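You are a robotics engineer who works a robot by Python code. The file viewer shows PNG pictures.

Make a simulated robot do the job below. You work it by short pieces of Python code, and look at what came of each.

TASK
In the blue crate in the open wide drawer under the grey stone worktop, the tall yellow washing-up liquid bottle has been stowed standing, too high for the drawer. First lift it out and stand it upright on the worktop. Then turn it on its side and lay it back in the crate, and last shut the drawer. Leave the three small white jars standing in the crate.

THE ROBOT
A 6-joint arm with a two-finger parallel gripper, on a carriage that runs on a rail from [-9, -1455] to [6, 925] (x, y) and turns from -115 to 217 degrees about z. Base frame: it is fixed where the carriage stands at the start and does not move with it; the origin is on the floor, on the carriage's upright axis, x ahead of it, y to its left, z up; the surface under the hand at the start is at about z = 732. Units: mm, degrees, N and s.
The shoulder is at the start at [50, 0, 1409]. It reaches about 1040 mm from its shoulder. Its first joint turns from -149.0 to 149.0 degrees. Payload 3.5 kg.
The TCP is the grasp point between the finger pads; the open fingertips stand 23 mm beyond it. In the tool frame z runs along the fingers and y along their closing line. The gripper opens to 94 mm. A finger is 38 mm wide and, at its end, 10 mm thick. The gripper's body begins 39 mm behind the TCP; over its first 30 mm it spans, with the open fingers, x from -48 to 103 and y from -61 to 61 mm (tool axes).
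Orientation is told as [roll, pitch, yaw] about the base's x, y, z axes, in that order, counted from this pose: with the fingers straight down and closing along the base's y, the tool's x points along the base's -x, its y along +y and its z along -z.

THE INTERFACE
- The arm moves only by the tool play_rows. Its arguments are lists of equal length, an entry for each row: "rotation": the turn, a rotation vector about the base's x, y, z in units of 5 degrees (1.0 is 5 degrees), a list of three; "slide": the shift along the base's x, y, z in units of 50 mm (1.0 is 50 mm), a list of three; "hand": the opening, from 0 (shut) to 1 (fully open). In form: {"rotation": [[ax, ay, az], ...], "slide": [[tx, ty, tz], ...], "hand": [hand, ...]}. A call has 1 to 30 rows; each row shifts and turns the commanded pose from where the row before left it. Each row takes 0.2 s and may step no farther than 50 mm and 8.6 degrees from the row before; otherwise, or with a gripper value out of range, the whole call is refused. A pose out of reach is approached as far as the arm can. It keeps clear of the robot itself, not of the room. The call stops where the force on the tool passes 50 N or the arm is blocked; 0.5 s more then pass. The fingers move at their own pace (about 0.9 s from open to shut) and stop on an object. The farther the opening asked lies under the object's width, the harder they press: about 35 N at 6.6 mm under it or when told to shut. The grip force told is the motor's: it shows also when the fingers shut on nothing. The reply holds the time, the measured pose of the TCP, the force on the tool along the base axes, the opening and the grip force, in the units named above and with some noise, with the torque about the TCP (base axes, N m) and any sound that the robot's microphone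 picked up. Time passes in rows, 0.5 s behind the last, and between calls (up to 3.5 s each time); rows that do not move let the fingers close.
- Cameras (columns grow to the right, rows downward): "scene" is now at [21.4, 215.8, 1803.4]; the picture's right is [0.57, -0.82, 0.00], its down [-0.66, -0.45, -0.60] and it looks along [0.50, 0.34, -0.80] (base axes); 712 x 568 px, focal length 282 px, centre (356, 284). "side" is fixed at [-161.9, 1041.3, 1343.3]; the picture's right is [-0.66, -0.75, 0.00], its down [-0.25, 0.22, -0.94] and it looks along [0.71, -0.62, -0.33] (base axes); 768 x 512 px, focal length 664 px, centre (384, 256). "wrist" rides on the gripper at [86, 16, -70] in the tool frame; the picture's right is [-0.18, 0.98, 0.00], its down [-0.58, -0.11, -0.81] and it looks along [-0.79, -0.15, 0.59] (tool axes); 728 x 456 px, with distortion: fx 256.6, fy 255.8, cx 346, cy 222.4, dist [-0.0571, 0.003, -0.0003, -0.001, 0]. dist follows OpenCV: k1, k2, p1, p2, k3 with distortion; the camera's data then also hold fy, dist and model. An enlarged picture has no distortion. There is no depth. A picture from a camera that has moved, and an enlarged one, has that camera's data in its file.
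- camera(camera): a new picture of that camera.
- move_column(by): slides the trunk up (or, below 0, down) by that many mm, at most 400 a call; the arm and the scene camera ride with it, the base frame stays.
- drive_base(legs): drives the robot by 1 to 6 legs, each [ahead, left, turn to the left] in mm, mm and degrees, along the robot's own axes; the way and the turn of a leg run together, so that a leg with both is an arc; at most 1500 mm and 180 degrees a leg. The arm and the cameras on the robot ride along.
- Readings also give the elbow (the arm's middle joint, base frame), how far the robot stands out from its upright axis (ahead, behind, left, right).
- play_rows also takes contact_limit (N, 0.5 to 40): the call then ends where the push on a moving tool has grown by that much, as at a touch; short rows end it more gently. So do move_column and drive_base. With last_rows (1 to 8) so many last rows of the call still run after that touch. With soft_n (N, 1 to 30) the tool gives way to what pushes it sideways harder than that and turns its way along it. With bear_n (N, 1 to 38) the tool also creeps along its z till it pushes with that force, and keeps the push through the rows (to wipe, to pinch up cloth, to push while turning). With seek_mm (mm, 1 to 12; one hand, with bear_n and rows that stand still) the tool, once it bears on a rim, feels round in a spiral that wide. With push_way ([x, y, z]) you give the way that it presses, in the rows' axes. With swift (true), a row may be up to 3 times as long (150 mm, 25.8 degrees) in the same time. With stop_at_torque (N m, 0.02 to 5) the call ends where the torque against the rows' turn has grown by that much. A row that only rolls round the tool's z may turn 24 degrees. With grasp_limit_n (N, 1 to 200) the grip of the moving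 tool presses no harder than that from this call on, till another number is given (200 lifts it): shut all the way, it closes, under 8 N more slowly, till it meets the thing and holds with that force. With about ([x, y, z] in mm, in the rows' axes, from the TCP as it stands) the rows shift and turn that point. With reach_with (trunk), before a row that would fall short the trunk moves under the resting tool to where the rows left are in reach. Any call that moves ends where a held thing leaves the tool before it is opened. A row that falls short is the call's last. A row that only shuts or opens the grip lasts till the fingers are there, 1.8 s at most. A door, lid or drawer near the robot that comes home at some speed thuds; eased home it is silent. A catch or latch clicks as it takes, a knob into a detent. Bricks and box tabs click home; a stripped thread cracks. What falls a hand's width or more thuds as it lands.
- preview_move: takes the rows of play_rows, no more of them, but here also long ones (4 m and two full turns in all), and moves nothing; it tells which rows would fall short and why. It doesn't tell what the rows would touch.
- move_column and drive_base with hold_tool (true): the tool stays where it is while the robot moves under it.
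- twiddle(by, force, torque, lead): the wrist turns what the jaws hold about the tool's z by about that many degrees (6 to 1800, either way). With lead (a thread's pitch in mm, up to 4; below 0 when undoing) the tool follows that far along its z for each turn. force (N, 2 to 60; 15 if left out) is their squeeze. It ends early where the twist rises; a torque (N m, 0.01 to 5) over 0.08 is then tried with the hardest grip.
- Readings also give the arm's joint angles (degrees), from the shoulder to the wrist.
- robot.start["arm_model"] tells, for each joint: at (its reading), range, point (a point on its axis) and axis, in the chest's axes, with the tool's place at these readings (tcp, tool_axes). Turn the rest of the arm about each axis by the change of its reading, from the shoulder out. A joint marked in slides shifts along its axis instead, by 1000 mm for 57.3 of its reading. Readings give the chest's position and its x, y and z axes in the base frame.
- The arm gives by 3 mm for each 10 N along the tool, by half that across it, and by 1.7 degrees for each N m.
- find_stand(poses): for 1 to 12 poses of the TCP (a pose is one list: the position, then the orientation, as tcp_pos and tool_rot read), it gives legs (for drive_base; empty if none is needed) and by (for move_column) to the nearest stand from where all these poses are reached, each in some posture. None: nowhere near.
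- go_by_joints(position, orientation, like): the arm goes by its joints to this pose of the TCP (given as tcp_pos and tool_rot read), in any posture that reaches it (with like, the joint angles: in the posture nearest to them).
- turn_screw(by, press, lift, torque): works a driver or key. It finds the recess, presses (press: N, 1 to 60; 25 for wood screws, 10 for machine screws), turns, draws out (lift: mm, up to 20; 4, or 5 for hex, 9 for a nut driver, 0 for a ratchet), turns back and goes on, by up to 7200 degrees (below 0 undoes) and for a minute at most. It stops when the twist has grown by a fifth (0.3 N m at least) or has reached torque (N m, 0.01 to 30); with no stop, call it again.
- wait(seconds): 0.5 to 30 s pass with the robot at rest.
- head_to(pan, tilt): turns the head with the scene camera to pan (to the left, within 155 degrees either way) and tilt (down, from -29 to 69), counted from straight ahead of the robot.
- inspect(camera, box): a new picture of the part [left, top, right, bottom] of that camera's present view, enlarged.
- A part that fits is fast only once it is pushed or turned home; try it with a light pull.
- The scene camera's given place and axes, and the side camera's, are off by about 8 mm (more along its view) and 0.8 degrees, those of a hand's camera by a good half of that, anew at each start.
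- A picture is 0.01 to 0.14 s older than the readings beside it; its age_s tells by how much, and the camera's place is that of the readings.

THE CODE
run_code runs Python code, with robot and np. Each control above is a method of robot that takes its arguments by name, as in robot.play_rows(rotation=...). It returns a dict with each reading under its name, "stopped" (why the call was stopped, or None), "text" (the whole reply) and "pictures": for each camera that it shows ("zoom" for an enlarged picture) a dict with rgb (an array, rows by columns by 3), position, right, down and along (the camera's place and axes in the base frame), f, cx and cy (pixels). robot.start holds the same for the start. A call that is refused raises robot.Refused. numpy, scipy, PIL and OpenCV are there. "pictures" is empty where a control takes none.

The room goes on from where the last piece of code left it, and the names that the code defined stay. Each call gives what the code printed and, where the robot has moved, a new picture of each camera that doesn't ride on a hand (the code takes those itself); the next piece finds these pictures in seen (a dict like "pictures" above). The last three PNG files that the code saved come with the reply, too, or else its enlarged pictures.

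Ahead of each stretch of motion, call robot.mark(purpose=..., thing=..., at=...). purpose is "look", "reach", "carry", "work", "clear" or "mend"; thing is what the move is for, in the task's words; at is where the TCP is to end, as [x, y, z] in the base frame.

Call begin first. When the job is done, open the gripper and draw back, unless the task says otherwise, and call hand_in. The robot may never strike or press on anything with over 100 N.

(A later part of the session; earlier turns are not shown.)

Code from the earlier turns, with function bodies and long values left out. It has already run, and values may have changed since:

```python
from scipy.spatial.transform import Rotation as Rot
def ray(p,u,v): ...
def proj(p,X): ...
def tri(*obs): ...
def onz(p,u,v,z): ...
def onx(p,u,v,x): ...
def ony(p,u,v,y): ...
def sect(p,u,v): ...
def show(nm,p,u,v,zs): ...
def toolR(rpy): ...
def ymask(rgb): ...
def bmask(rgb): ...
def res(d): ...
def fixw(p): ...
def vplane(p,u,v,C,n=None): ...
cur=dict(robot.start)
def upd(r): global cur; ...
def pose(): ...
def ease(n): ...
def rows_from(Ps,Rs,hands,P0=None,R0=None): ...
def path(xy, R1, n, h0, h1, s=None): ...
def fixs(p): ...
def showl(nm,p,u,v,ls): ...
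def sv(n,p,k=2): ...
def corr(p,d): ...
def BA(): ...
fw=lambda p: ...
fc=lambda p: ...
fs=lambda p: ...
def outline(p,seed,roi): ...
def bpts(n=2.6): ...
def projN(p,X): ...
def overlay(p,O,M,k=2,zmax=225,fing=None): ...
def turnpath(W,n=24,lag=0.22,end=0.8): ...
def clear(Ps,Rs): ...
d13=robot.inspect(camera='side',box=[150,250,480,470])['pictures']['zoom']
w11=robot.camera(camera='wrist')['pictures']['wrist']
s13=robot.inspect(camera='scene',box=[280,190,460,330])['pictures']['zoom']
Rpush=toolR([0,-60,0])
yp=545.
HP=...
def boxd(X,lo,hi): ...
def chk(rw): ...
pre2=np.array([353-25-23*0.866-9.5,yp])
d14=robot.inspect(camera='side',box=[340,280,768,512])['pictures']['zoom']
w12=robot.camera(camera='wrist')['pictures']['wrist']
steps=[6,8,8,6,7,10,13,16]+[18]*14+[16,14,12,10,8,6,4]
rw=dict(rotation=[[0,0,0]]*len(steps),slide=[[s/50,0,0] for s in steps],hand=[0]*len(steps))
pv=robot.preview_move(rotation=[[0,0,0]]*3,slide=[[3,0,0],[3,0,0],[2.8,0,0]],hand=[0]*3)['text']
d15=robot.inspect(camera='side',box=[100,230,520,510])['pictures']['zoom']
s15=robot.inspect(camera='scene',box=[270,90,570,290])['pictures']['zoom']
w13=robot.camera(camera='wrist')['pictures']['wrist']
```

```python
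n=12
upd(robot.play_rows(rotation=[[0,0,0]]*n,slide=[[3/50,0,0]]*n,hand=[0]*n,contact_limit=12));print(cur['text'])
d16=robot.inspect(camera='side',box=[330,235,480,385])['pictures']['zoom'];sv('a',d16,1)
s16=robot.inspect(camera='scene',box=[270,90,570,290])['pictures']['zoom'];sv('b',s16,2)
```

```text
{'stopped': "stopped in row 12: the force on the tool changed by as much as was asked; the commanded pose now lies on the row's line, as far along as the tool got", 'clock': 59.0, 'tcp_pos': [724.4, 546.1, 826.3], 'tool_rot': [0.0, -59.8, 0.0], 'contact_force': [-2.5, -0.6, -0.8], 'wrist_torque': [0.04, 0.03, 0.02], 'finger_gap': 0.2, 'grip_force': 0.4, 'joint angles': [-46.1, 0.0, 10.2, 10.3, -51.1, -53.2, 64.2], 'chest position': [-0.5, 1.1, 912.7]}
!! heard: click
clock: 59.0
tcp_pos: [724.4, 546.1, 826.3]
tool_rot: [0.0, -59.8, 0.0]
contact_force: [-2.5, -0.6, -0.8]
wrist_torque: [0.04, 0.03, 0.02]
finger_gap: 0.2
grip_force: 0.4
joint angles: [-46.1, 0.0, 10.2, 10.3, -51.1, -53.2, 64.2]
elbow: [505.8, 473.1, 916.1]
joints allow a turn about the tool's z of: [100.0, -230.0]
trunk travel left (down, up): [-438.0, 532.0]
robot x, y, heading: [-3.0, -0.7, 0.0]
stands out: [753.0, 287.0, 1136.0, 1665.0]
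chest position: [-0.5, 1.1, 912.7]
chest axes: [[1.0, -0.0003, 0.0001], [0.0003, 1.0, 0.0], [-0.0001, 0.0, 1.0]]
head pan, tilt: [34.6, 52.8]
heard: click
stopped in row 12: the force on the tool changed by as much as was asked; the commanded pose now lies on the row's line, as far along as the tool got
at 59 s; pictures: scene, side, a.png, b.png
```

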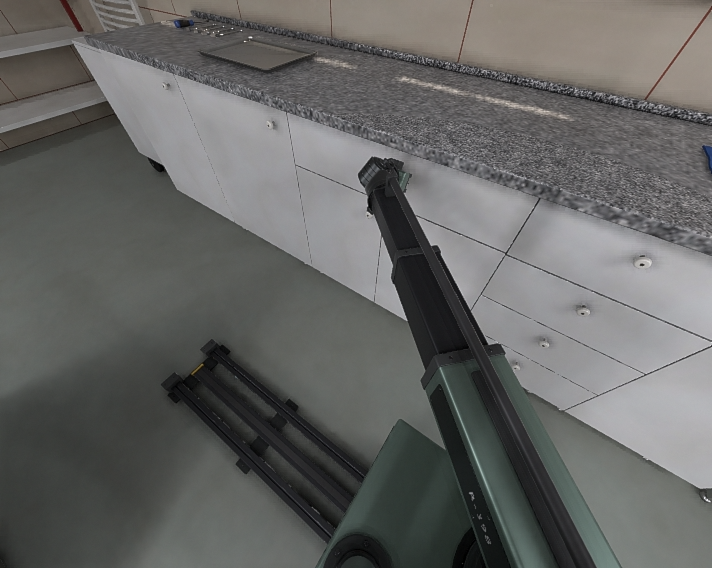

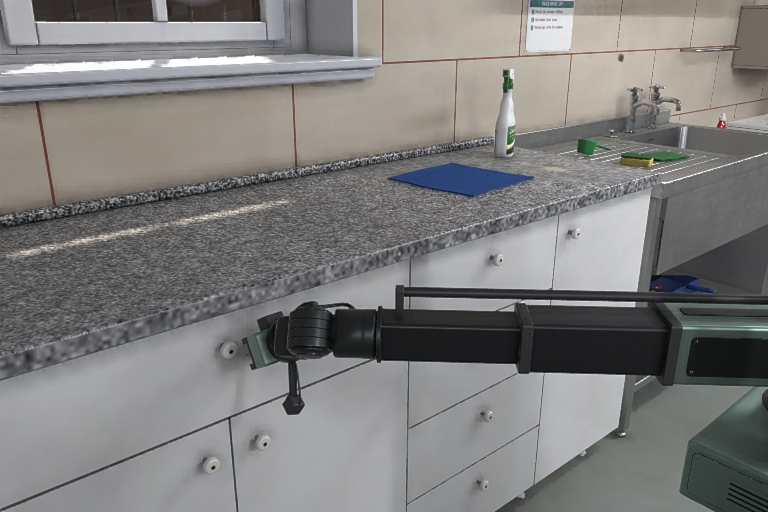

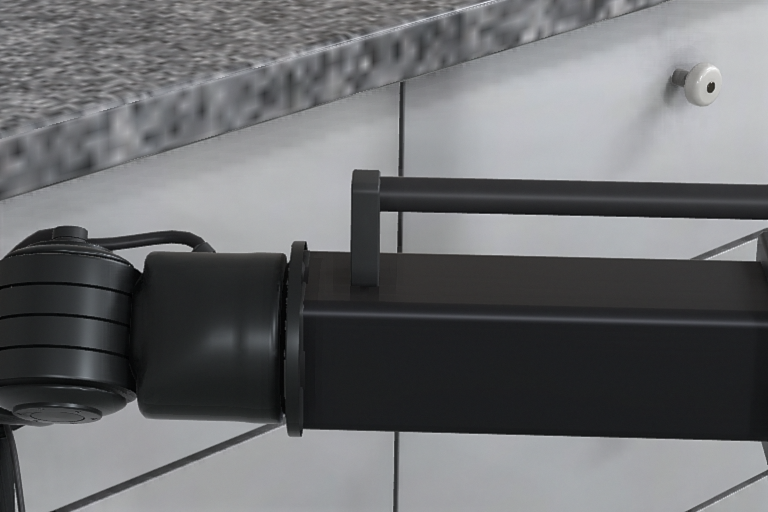

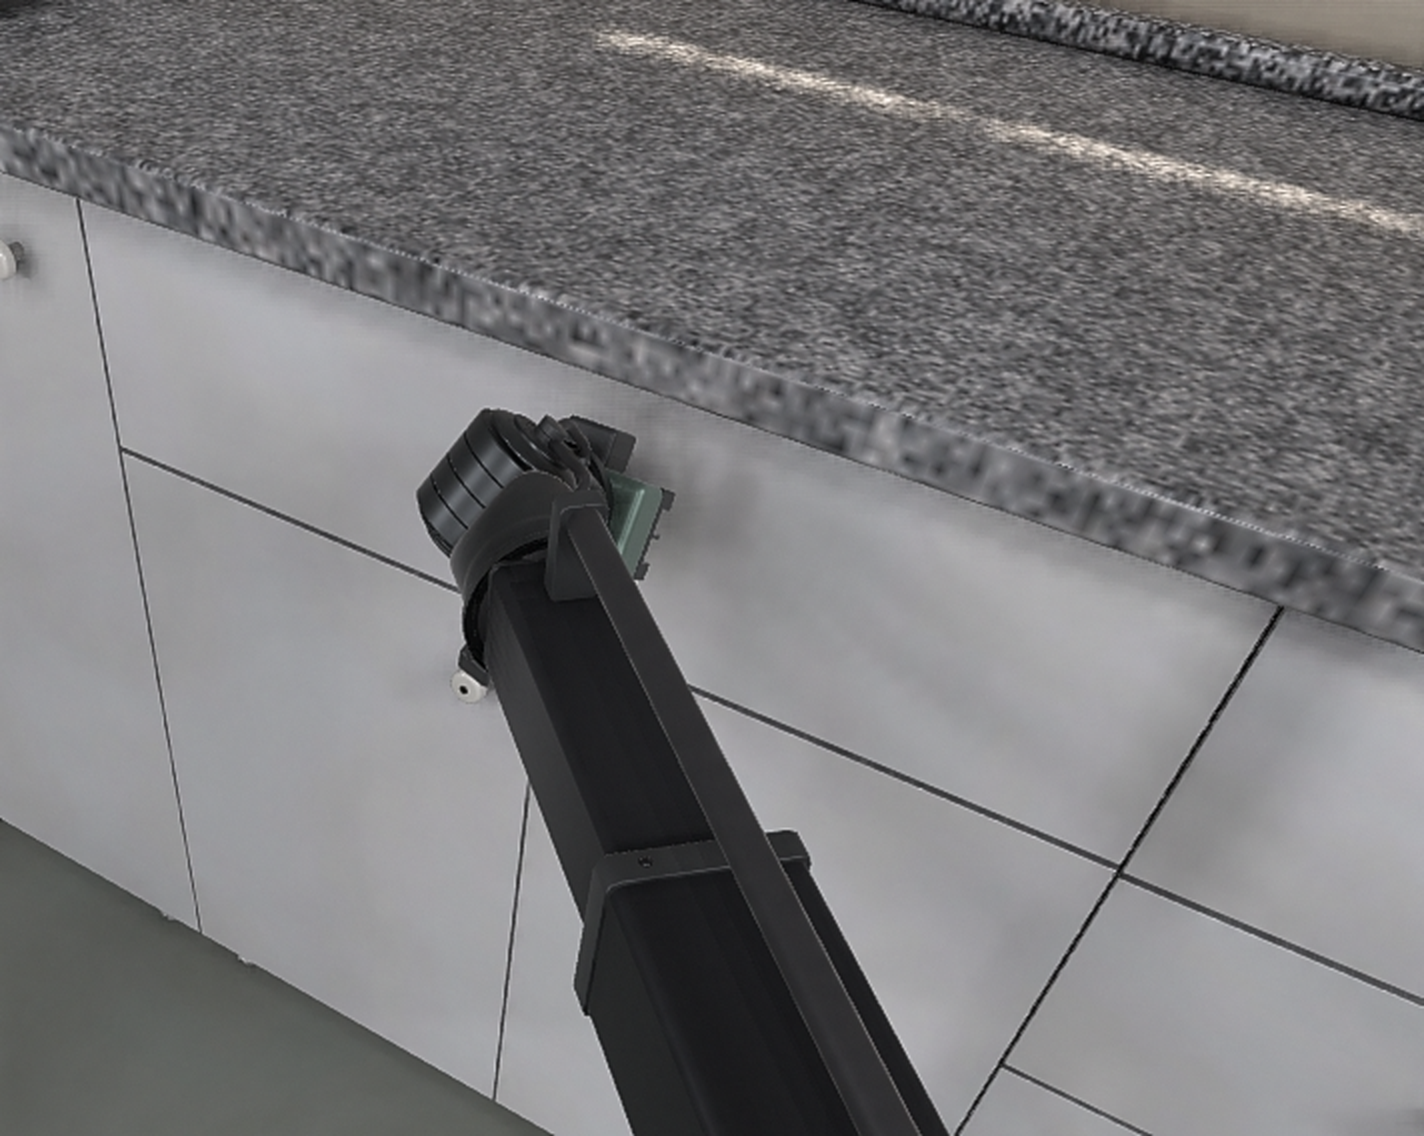

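```python
s=ease(10);d=np.diff(np.r_[0,s])*170
hands=np.clip((s*170-50)/100,0,1)
robot.mark(purpose='clear',thing='drawer',at=[554,546,826])
upd(robot.play_rows(rotation=[[0,0,0]]*10,slide=[[-x/50,0,0] for x in d],hand=hands.tolist()))
s17=robot.inspect(camera='scene',box=[270,90,570,290])['pictures']['zoom'];sv('a',s17,1)
d17=robot.inspect(camera='side',box=[150,230,480,450])['pictures']['zoom'];sv('b',d17,1)
```

```text
{'stopped': None, 'clock': 62.1, 'tcp_pos': [553.9, 547.8, 827.0], 'tool_rot': [-0.4, -59.7, 0.6], 'contact_force': [0.7, 1.2, -0.3], 'wrist_torque': [-0.01, -0.03, 0.02], 'finger_gap': 93.9, 'grip_force': 0.1, 'joint angles': [-57.0, 0.0, 7.2, 7.3, -55.1, -61.9, 71.6], 'chest position': [-0.4, 1.1, 912.6]}
at 62 s; pictures: scene, side, a.png, b.png
```

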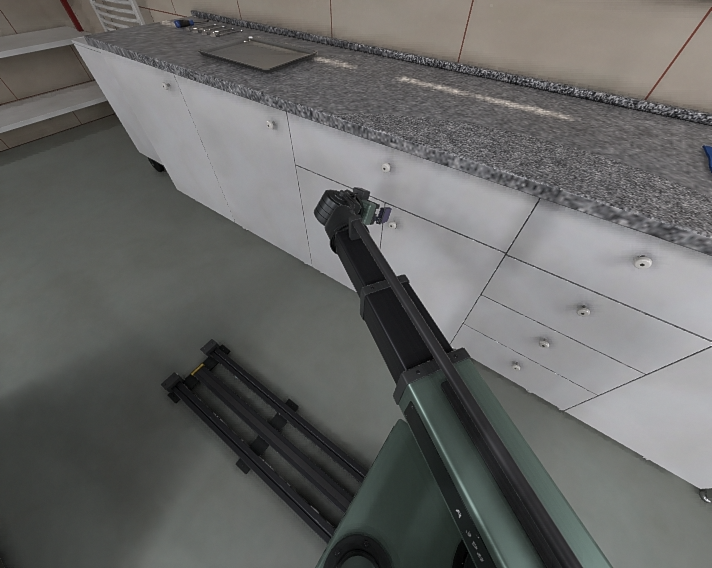

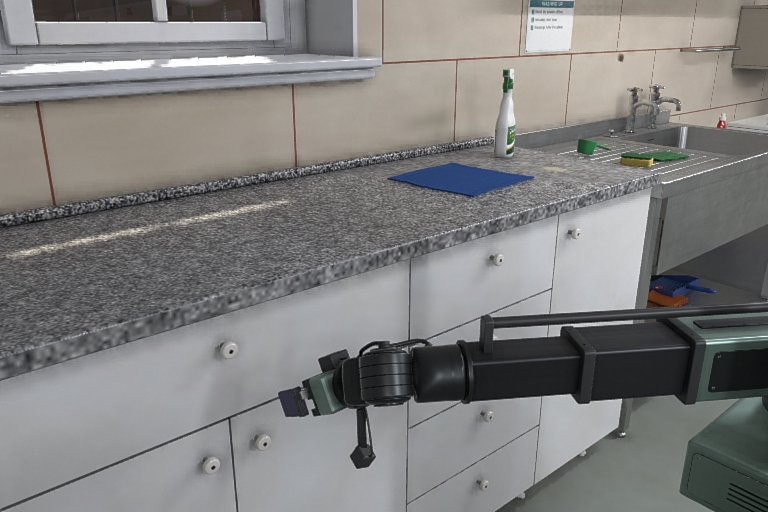

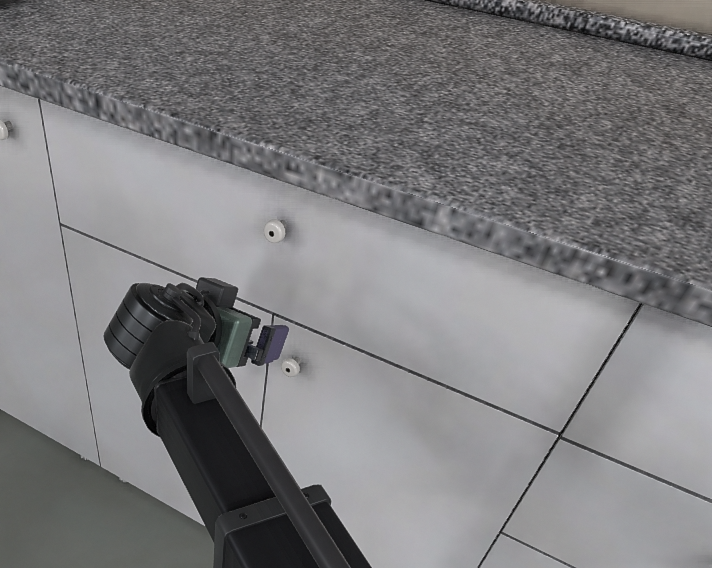

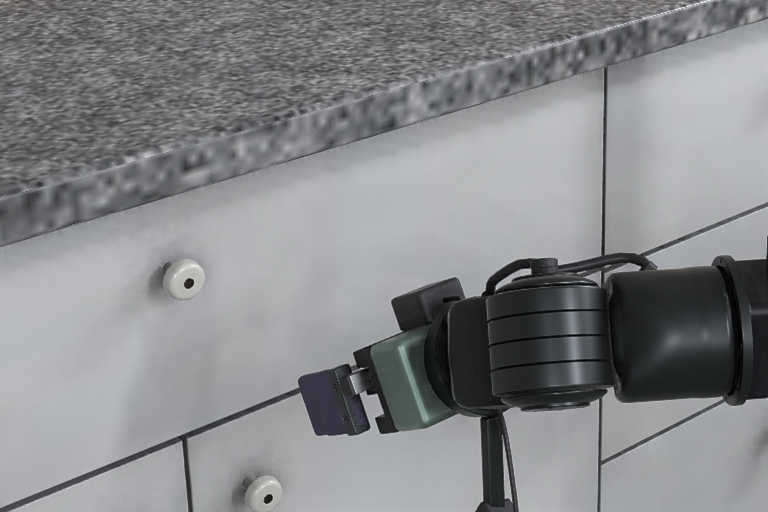

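Request:
hand_in()

```text
Handed in.
```

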